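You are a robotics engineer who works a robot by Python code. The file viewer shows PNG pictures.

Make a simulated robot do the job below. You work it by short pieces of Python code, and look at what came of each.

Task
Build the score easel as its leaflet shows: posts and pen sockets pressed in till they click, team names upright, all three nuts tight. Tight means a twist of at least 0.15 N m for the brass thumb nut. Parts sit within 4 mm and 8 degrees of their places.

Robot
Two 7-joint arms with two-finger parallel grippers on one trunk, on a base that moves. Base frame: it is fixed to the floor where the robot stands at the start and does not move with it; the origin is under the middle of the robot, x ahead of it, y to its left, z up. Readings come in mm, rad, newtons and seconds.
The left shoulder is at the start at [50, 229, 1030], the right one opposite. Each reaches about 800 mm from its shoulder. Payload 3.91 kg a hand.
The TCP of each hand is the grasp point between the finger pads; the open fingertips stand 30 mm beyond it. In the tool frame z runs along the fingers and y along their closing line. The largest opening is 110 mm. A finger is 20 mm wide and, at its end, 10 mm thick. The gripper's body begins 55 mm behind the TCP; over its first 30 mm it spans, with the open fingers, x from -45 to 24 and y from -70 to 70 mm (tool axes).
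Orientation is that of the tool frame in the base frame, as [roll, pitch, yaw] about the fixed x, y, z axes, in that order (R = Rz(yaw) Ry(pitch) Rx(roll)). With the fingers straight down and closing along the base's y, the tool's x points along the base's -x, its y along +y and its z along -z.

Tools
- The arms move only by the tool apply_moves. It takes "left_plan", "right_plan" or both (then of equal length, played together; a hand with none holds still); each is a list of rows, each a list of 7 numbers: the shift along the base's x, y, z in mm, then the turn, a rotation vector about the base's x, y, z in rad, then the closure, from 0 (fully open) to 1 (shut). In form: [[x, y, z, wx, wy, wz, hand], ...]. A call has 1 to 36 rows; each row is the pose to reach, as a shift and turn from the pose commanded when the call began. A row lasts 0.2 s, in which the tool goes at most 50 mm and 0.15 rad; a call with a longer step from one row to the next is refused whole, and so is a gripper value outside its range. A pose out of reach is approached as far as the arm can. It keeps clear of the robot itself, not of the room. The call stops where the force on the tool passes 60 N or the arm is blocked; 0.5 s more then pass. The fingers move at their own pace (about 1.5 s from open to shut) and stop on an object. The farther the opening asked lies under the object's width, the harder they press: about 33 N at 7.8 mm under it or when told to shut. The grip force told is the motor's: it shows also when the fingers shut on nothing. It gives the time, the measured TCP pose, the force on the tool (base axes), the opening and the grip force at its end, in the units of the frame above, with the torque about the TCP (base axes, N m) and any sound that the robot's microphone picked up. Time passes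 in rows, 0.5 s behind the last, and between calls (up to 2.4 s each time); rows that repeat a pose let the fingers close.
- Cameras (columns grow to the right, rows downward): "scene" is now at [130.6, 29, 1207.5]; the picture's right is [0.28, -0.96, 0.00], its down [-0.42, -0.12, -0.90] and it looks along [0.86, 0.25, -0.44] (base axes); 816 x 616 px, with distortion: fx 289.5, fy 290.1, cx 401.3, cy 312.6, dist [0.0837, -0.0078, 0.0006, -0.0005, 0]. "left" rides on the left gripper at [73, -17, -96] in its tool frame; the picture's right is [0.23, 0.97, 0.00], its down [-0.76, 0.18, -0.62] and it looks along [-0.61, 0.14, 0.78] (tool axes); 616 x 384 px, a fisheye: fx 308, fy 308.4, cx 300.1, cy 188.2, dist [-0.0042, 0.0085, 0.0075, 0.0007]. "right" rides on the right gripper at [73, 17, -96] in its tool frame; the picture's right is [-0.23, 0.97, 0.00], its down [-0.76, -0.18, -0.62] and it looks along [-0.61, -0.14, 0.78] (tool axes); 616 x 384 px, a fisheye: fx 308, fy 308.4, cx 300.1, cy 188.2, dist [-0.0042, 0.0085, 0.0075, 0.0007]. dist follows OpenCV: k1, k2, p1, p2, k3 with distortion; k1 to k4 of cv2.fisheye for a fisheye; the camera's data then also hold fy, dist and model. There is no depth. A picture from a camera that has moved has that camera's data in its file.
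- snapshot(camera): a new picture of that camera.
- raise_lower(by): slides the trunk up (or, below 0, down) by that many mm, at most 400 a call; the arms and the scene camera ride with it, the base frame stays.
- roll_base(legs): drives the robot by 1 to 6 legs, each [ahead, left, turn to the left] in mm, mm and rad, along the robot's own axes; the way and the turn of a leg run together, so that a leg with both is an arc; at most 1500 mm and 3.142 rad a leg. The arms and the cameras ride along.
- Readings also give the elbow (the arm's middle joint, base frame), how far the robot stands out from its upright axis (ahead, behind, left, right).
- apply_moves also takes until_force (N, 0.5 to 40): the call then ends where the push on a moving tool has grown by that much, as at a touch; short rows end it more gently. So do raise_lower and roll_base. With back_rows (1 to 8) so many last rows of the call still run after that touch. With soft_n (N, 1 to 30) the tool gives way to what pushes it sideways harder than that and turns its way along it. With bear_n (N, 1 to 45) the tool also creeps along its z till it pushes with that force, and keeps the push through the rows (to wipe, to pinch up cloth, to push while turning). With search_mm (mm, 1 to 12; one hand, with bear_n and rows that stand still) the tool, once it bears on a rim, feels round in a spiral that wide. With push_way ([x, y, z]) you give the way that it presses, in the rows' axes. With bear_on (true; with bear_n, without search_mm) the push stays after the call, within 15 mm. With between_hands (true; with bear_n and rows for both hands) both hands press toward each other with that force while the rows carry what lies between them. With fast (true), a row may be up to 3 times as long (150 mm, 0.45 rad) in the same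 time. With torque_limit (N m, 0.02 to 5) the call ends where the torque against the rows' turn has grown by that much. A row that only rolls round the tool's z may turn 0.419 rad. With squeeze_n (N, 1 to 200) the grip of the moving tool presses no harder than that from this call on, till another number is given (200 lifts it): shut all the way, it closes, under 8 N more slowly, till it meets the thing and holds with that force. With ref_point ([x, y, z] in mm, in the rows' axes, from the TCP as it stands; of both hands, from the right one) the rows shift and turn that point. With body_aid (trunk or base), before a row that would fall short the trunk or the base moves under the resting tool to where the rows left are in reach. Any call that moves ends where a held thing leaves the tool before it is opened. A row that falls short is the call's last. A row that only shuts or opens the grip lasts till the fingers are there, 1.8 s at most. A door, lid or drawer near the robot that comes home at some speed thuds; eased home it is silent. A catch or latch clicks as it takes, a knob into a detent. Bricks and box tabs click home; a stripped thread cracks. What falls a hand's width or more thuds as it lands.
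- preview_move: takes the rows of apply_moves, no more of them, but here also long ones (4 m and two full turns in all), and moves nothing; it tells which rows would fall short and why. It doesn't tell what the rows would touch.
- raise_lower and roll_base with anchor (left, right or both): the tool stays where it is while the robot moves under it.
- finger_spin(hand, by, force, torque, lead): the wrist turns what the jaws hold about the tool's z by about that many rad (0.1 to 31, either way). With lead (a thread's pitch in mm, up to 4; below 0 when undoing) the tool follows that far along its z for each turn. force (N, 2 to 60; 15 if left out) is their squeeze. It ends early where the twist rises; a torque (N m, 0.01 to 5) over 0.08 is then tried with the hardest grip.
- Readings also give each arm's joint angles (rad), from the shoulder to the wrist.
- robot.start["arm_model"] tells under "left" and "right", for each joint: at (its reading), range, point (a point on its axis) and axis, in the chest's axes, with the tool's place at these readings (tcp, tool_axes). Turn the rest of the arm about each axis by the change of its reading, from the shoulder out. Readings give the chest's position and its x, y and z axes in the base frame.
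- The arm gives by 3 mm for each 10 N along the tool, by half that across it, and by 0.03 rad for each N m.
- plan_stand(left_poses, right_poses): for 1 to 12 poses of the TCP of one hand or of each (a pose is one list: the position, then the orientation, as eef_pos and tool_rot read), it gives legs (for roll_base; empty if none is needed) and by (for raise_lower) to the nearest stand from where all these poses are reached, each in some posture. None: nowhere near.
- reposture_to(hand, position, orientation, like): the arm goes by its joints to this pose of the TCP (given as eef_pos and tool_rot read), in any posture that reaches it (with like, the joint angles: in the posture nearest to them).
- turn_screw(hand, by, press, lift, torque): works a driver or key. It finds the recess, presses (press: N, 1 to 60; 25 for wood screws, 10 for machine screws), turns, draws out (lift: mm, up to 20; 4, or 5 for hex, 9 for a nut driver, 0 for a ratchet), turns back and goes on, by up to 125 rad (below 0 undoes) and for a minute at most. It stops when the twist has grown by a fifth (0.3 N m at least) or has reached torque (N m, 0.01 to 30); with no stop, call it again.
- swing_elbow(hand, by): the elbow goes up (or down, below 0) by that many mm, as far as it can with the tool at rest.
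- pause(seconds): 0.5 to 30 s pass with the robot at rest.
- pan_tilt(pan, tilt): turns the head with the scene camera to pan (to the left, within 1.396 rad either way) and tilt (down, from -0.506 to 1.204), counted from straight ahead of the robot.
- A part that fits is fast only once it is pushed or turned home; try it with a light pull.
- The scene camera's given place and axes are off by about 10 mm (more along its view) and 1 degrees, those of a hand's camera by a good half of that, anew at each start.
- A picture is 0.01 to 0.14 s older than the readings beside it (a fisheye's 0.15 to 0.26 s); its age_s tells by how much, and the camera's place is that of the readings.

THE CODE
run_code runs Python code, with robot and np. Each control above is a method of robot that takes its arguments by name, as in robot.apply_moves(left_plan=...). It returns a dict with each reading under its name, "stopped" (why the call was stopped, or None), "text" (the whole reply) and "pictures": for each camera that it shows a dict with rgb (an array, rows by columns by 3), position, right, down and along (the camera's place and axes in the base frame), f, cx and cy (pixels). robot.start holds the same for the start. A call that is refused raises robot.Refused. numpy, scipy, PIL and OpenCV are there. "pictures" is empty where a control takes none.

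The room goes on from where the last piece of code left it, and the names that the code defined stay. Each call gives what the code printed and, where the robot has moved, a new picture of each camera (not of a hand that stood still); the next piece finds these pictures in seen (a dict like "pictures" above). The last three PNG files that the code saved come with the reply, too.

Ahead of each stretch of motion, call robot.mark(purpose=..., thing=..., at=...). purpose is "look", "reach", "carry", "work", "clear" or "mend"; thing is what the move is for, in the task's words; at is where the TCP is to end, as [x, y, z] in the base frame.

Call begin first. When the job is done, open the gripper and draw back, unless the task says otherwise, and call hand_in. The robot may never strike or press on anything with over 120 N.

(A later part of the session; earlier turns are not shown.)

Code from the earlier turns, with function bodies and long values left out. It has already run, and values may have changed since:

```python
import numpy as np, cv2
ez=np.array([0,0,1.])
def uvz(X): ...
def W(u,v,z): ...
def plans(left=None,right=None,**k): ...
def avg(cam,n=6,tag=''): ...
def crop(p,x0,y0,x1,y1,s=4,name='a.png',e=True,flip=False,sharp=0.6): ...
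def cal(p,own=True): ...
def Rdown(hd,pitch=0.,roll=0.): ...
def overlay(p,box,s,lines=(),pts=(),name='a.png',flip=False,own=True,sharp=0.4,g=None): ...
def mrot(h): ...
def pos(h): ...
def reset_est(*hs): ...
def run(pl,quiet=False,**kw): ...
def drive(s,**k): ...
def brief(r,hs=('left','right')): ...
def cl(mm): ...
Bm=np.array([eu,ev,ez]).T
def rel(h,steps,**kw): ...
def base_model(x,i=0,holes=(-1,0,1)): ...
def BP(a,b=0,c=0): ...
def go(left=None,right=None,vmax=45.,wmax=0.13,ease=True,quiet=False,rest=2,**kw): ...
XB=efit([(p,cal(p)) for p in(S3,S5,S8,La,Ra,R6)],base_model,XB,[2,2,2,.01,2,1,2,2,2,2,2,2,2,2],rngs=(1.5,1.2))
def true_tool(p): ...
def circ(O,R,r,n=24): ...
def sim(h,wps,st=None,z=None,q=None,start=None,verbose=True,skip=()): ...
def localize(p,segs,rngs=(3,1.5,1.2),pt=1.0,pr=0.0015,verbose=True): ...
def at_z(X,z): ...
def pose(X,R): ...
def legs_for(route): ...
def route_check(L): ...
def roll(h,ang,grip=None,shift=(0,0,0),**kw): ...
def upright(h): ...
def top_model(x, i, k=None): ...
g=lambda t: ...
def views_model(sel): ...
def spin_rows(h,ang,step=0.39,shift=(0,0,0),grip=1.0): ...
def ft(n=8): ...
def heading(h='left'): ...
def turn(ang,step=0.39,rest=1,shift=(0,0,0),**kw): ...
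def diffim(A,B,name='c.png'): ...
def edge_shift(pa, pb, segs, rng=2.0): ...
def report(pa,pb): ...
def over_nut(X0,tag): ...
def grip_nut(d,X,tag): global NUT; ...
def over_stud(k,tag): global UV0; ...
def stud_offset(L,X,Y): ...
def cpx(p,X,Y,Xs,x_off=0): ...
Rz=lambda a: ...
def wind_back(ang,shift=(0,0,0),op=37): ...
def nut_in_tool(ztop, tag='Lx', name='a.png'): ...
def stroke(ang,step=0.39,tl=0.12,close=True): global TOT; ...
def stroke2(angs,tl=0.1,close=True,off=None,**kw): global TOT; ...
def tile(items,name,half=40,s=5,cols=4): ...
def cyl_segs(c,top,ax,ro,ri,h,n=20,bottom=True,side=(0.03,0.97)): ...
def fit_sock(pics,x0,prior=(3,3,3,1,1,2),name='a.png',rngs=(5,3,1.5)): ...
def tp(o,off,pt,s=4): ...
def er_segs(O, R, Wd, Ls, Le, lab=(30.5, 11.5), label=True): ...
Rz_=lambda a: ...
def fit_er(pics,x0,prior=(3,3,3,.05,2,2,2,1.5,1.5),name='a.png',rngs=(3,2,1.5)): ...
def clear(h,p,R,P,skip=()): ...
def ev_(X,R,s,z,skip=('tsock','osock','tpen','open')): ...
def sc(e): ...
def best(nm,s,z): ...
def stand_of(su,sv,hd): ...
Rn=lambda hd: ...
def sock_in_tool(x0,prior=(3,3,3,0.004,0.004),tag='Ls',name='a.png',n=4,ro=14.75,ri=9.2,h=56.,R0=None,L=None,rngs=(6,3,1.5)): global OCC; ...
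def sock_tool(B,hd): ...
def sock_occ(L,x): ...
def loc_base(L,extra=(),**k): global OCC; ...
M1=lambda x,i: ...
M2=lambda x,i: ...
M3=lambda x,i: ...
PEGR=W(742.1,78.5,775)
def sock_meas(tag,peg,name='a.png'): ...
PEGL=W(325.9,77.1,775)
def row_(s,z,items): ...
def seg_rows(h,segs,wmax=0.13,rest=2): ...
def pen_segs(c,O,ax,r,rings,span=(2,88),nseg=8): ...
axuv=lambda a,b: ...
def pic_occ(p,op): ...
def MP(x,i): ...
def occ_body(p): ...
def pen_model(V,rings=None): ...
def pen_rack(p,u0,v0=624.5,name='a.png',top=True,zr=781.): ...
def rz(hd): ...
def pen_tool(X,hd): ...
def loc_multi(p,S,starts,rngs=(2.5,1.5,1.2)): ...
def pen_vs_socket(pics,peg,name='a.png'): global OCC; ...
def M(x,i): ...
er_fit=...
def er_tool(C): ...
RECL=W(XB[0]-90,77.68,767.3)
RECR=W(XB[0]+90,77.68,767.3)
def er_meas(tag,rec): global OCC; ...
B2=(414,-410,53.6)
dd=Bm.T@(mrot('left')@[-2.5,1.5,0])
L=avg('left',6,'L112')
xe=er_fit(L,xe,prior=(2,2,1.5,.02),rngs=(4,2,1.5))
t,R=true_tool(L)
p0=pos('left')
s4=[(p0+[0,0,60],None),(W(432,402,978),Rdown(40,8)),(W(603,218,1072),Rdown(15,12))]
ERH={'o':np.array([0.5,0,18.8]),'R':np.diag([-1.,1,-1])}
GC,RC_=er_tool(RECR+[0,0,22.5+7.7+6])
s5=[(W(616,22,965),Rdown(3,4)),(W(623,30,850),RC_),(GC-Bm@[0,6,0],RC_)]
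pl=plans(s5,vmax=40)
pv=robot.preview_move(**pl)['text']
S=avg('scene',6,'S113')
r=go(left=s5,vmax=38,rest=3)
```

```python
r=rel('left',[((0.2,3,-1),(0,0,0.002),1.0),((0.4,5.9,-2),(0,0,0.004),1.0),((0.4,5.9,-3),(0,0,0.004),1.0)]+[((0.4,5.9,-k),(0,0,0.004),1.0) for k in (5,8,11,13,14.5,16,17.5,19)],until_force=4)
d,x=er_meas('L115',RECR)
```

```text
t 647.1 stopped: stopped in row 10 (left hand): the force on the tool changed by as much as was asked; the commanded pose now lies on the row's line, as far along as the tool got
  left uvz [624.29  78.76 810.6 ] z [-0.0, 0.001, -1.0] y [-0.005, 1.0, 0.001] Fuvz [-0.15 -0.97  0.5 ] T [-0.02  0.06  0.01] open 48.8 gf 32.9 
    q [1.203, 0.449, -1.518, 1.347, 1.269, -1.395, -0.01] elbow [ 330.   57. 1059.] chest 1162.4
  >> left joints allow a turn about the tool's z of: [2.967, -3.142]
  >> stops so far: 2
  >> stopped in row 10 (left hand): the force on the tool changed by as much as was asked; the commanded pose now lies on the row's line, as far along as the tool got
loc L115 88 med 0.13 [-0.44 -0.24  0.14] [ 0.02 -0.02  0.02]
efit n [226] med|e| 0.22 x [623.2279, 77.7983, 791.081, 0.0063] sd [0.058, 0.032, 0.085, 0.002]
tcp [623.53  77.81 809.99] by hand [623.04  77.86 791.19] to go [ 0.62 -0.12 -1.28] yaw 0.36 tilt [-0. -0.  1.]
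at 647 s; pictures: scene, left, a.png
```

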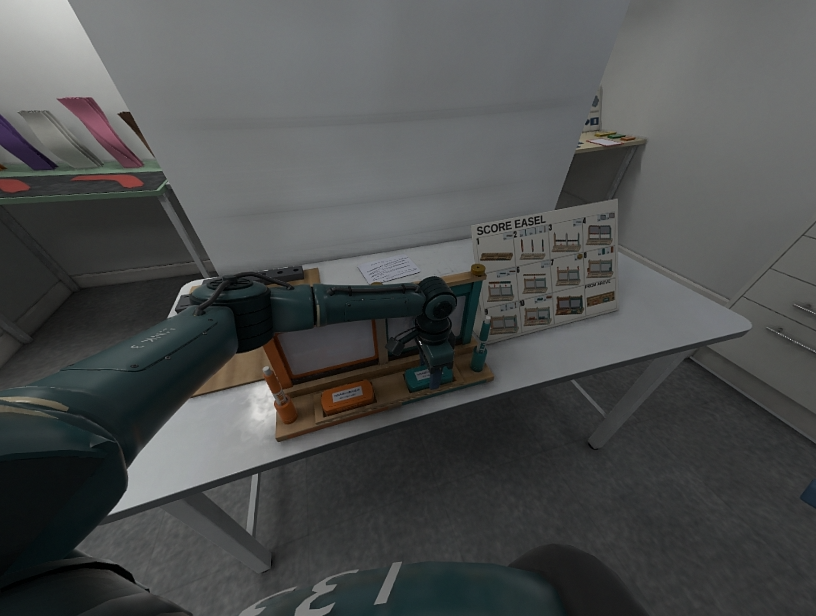

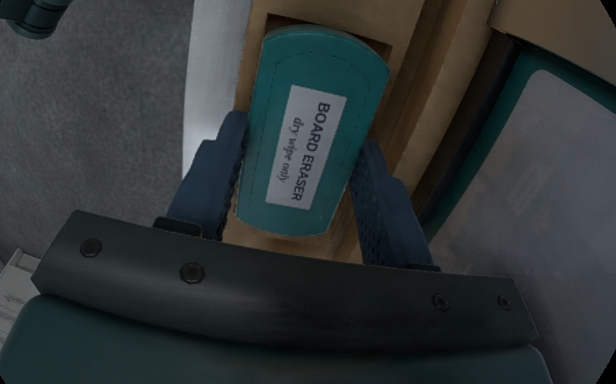

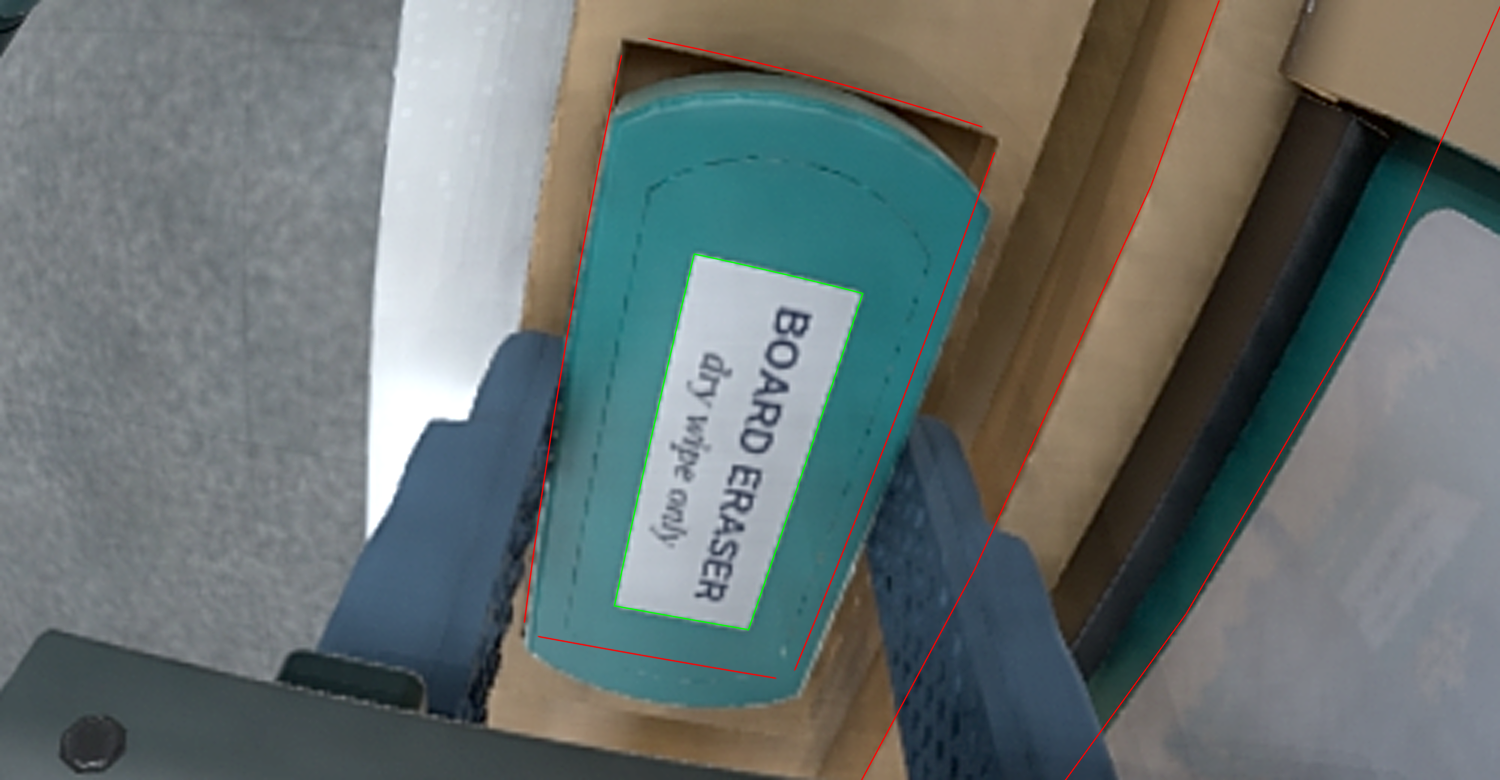

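```python
END=W(600,-95,890)
robot.mark(purpose='clear',thing='teal eraser',at=[float(v) for v in END])
r=rel('left',[((0,-0.3,0),None,cl(57))]); reset_est('left'); p0=pos('left')
s1=[(p0+Bm@[0,-0.8,19],None,cl(57))]
s2=[(W(622,20,840),None,cl(57)),(END,Rdown(40,15),0.0)]
sim('left',s1+s2)
rows=seg_rows('left',[(s1,10),(s2,40)],rest=3); print(len(rows)); pv=robot.preview_move(left_plan=rows)['text']; print(pv)
if pv.startswith('every'):
    r=run({'left_plan':rows})
    L=avg('left',6,'L116'); S=avg('scene',6,'S116'); Rr=avg('right',6,'R116')
    crop(S,220,230,540,460,s=4.5,name='a.png'); crop(Rr,60,0,340,170,s=5,name='b.png'); crop(L,0,0,616,290,s=2.5,name='c.png',flip=True)
```

```text
t 647.6 stopped: None
  left uvz [625.31  79.97 809.2 ] z [-0.0, 0.001, -1.0] y [-0.007, 1.0, 0.001] Fuvz [ 0.9   0.14 -0.6 ] T [-0.02 -0.01  0.  ] open 56.9 gf 0.2 
    q [1.203, 0.445, -1.517, 1.342, 1.269, -1.395, -0.012] elbow [ 330.   56. 1060.] chest 1162.4
  >> left joints allow a turn about the tool's z of: [2.967, -3.142]
  >> stops so far: 2
  at [625.  79. 828.] q [ 1.23  0.44 -1.51  1.36  1.29 -1.43 -0.01] elbow [ 330.   56. 1067.] err 0.000
  at [622.  20. 840.] q [ 1.22  0.45 -1.52  1.57  1.26 -1.47  0.19] elbow [ 326.   56. 1066.] err 0.000
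  at [600. -95. 890.] q [ 1.15  0.45 -1.48  2.13  0.94 -1.64  1.37] elbow [ 321.   50. 1047.] err 0.000
  margin (np.float64(0.37), 6) maxerr 0.000 {'upper': (32, 'nutL', [600.0, -95.0, 890.0]), 'fore': (14, 'bar', [625.0, 79.0, 828.0]), 'wrist': (7, 'bar', [625.0, 79.0, 828.0]), 'body': (-18, 'easel2', [625.0, 79.0, 828.0]), 'cam': (53, 'postM', [625.0, 79.0, 828.0])}
14
every row is in reach
t 650.5 stopped: None
  left uvz [598.64 -95.2  891.2 ] z [0.202, 0.17, -0.965] y [-0.642, 0.767, 0.001] Fuvz [-0.84 -0.74  0.4 ] T [-0.02 -0.01  0.  ] open 110.0 gf 0.2 
    q [1.141, 0.466, -1.464, 2.152, 0.935, -1.651, 1.372] elbow [ 325.   50. 1042.] chest 1159.9
  >> left joints allow a turn about the tool's z of: [4.712, -1.92]
  >> stops so far: 2
at 651 s; pictures: scene, left, a.png, b.png, c.png
```

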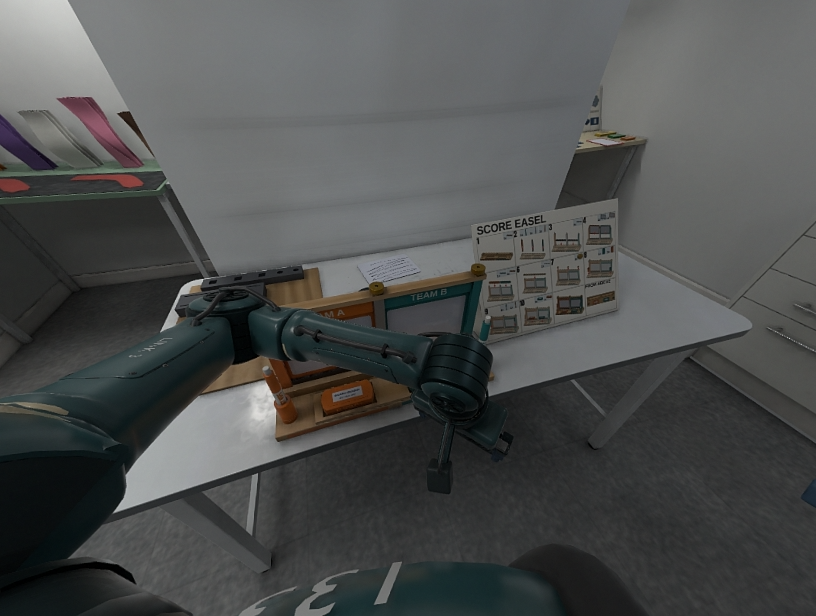

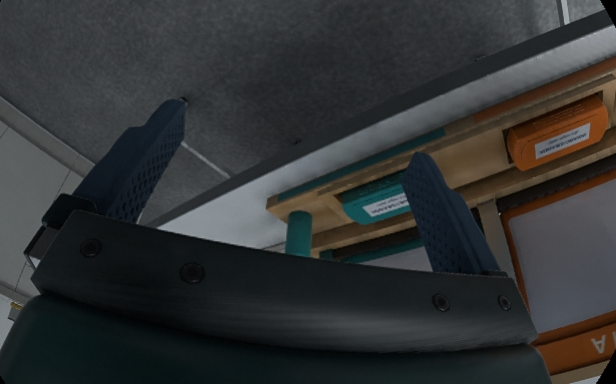

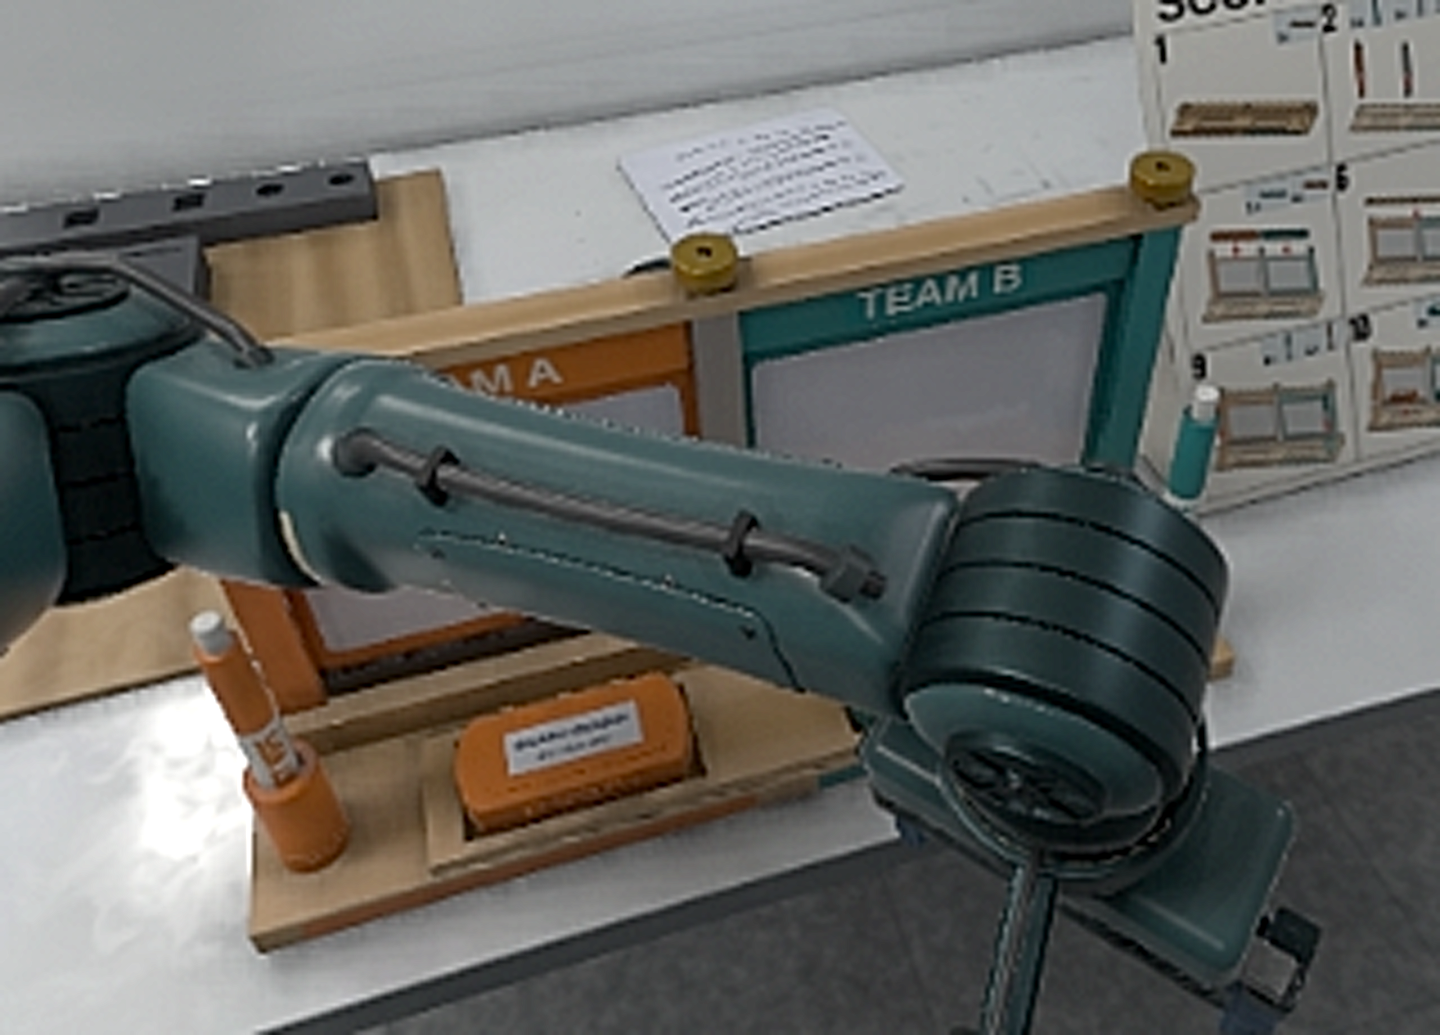

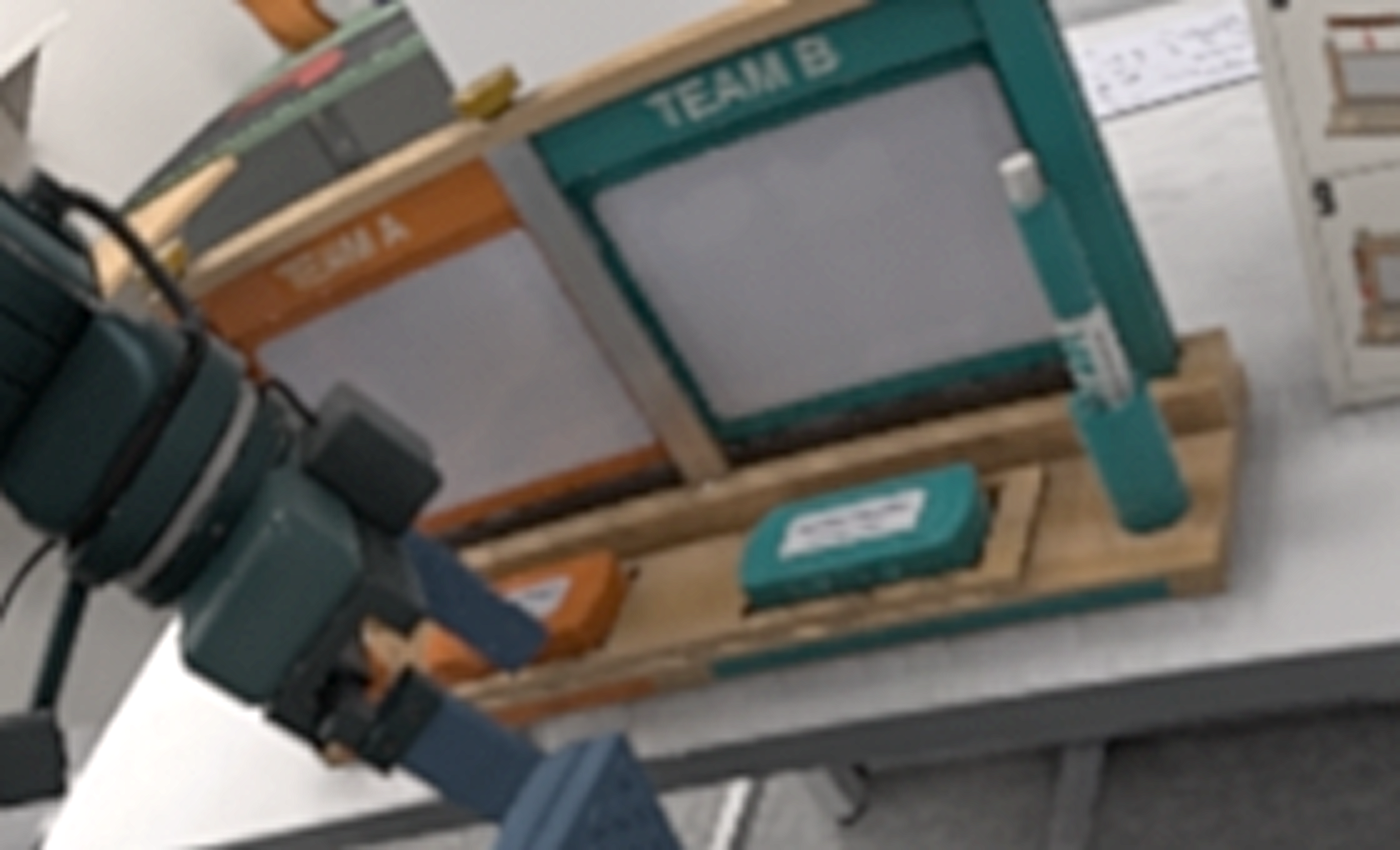

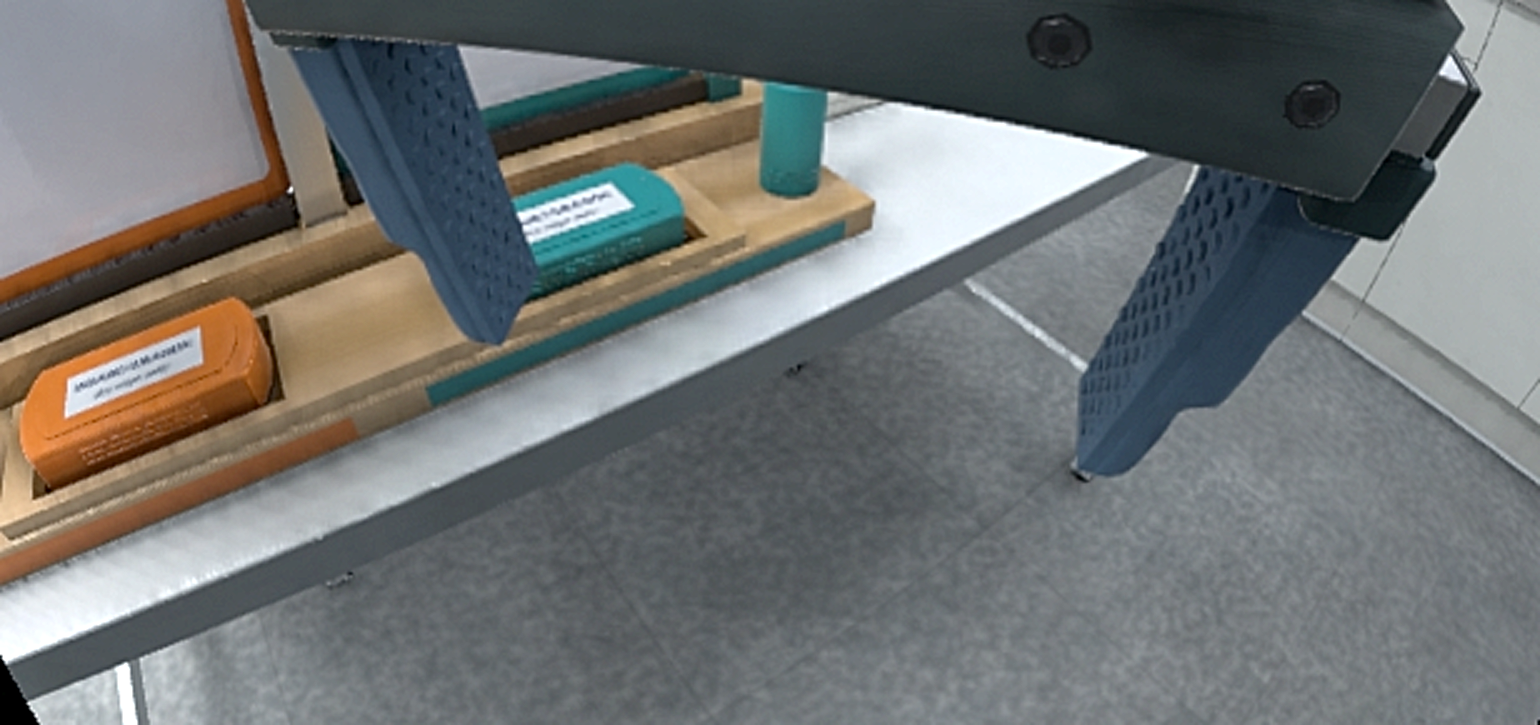

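```python
def nominal(c):
    Ls=[]
    for pg in (PEGL,PEGR):
        Ls+=[(s,1) for s in cyl_segs(c,at_z(pg,823.6),ez,14.7,0,56)]+[(s,2) for s in pen_segs(c,at_z(pg,814),ez,8,(44.9,90.7),span=(10,90),nseg=2)]
    for rc in (RECL,RECR): Ls+=[(s,4) for s in er_segs(rc+[0,0,23.3],Bm,24.27,45.5,52.7,(30,11.15))]
    for k in (-1,0,1):
        Ls+=[(circ(BP(k*XB[4],0.3,999-XB[2]),Bm,13.5),0)]
        for s in(-1,1): Ls+=[([BP(k*XB[4]+s*9.85,-9.7,0),BP(k*XB[4]+s*9.85,-9.7,184)],3)]
    return Ls
S113=g('S113'); OCC=[]
for p in (S113,Rr): localize(p,base_model(XB,holes=())[:1]+cyl_segs(cal(p),at_z(PEGR,823.6),ez,14.7,0,56),rngs=(3,1.5),pt=2.0)
overlay(S113,(235,255,505,445),5.5,nominal(cal(S113)),name='a.png'); overlay(Rr,(130,0,330,140),7,nominal(cal(Rr)),name='b.png')
```

```text
loc S113 202 med 0.11 [-0.03  1.08 -0.09] [-0.02 -0.    0.  ]
loc R116 180 med 0.21 [-0.21  2.41  0.28] [-0.03 -0.02  0.03]
at 651 s; pictures: a.png, b.png
```

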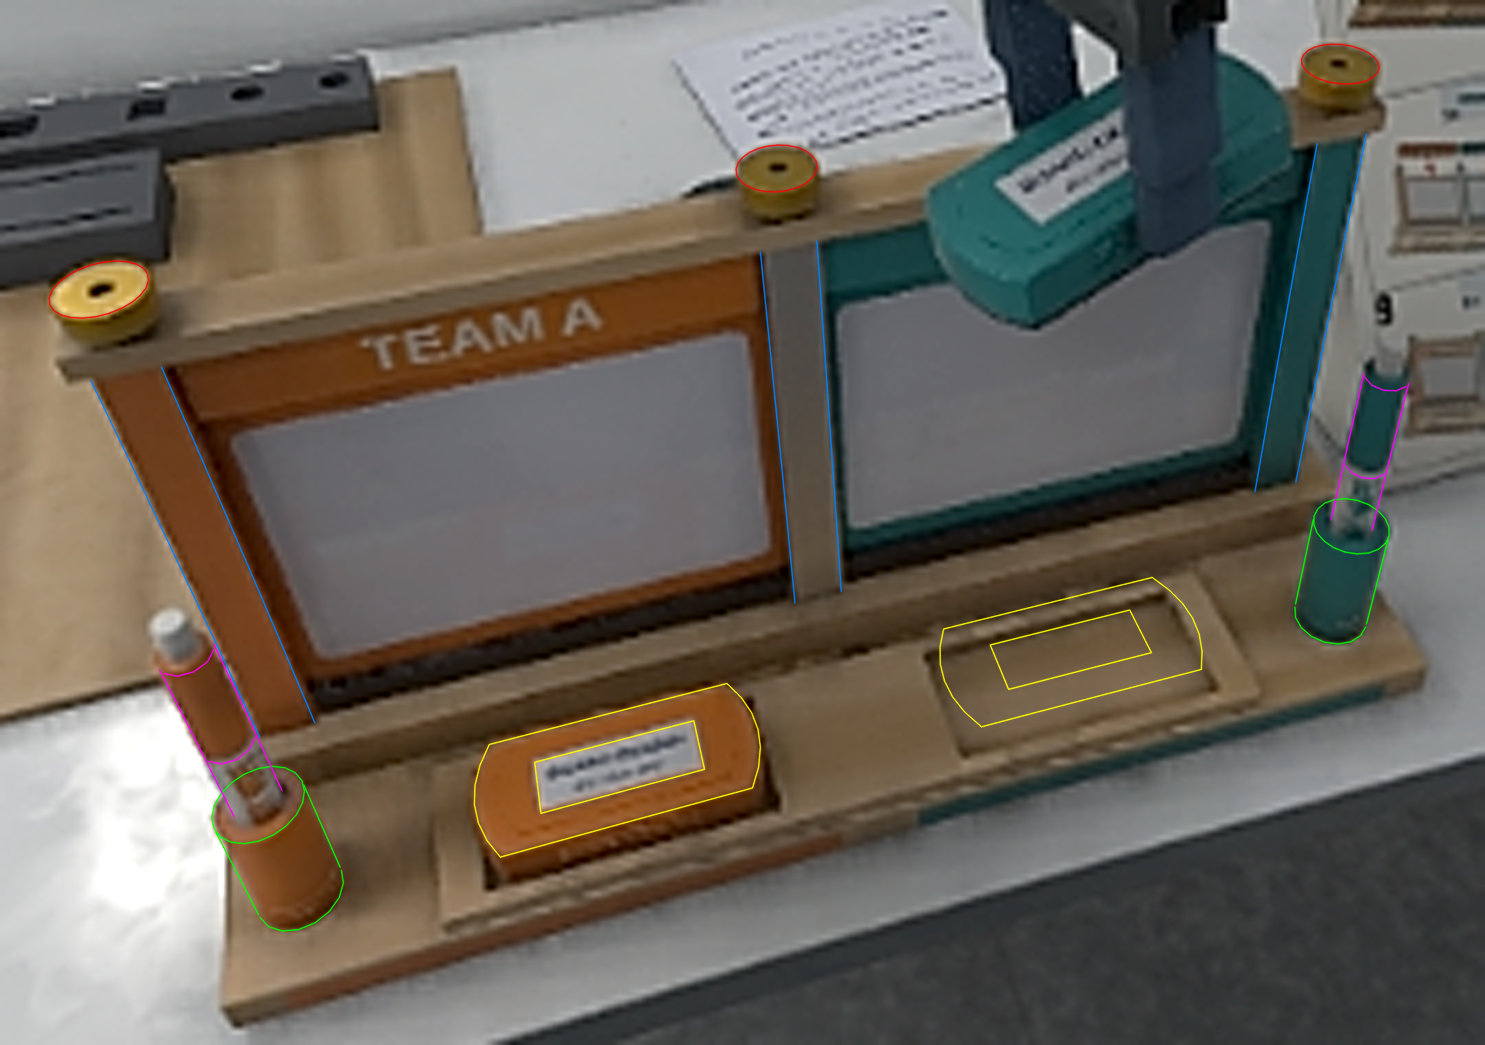

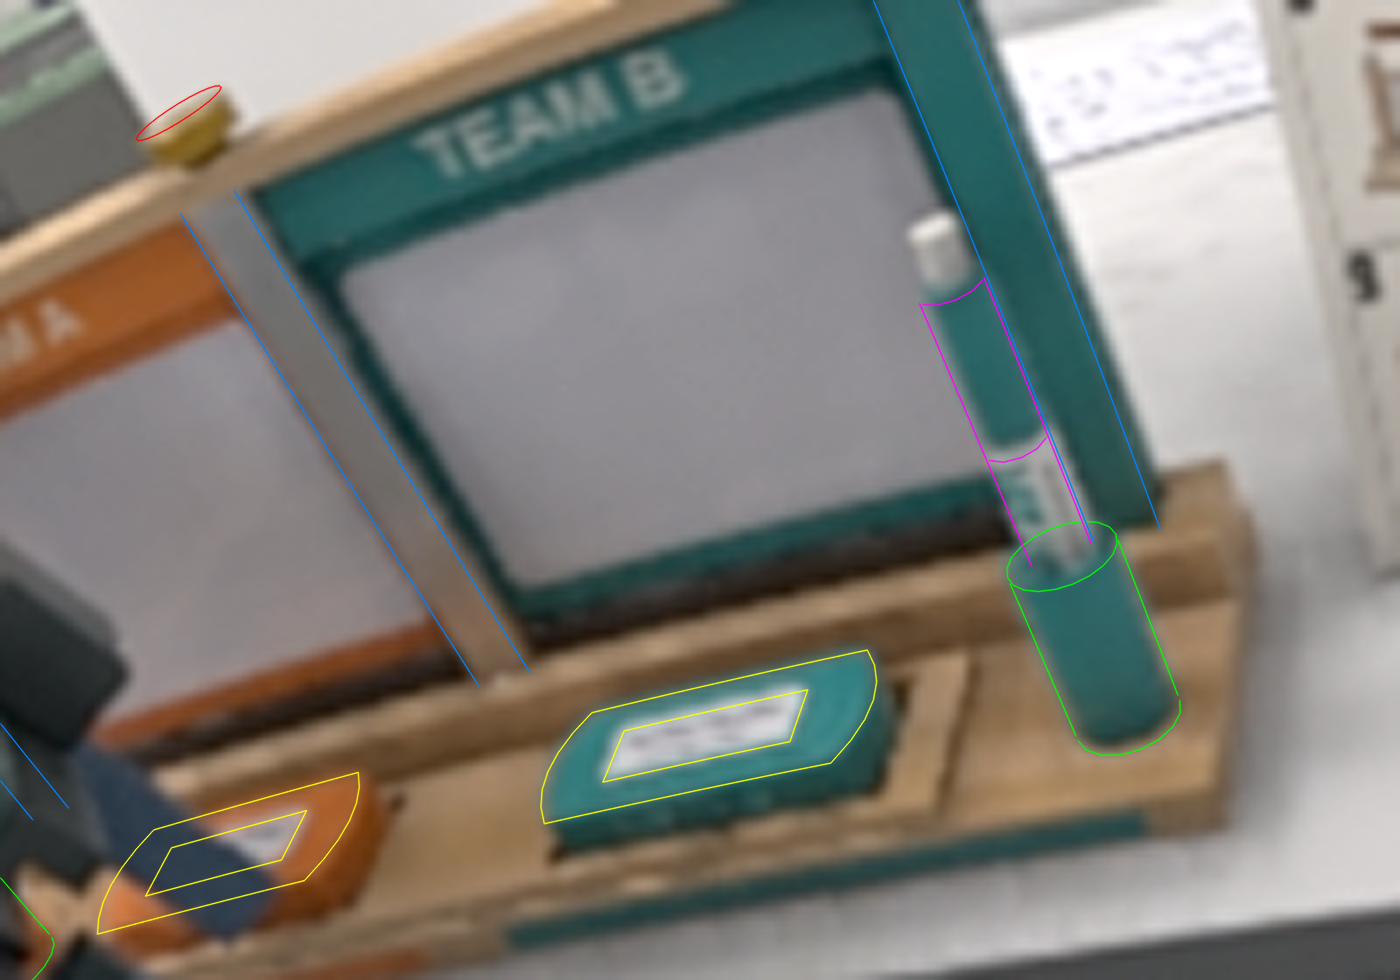

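Request:
hand_in()

```text
Handed in.
```

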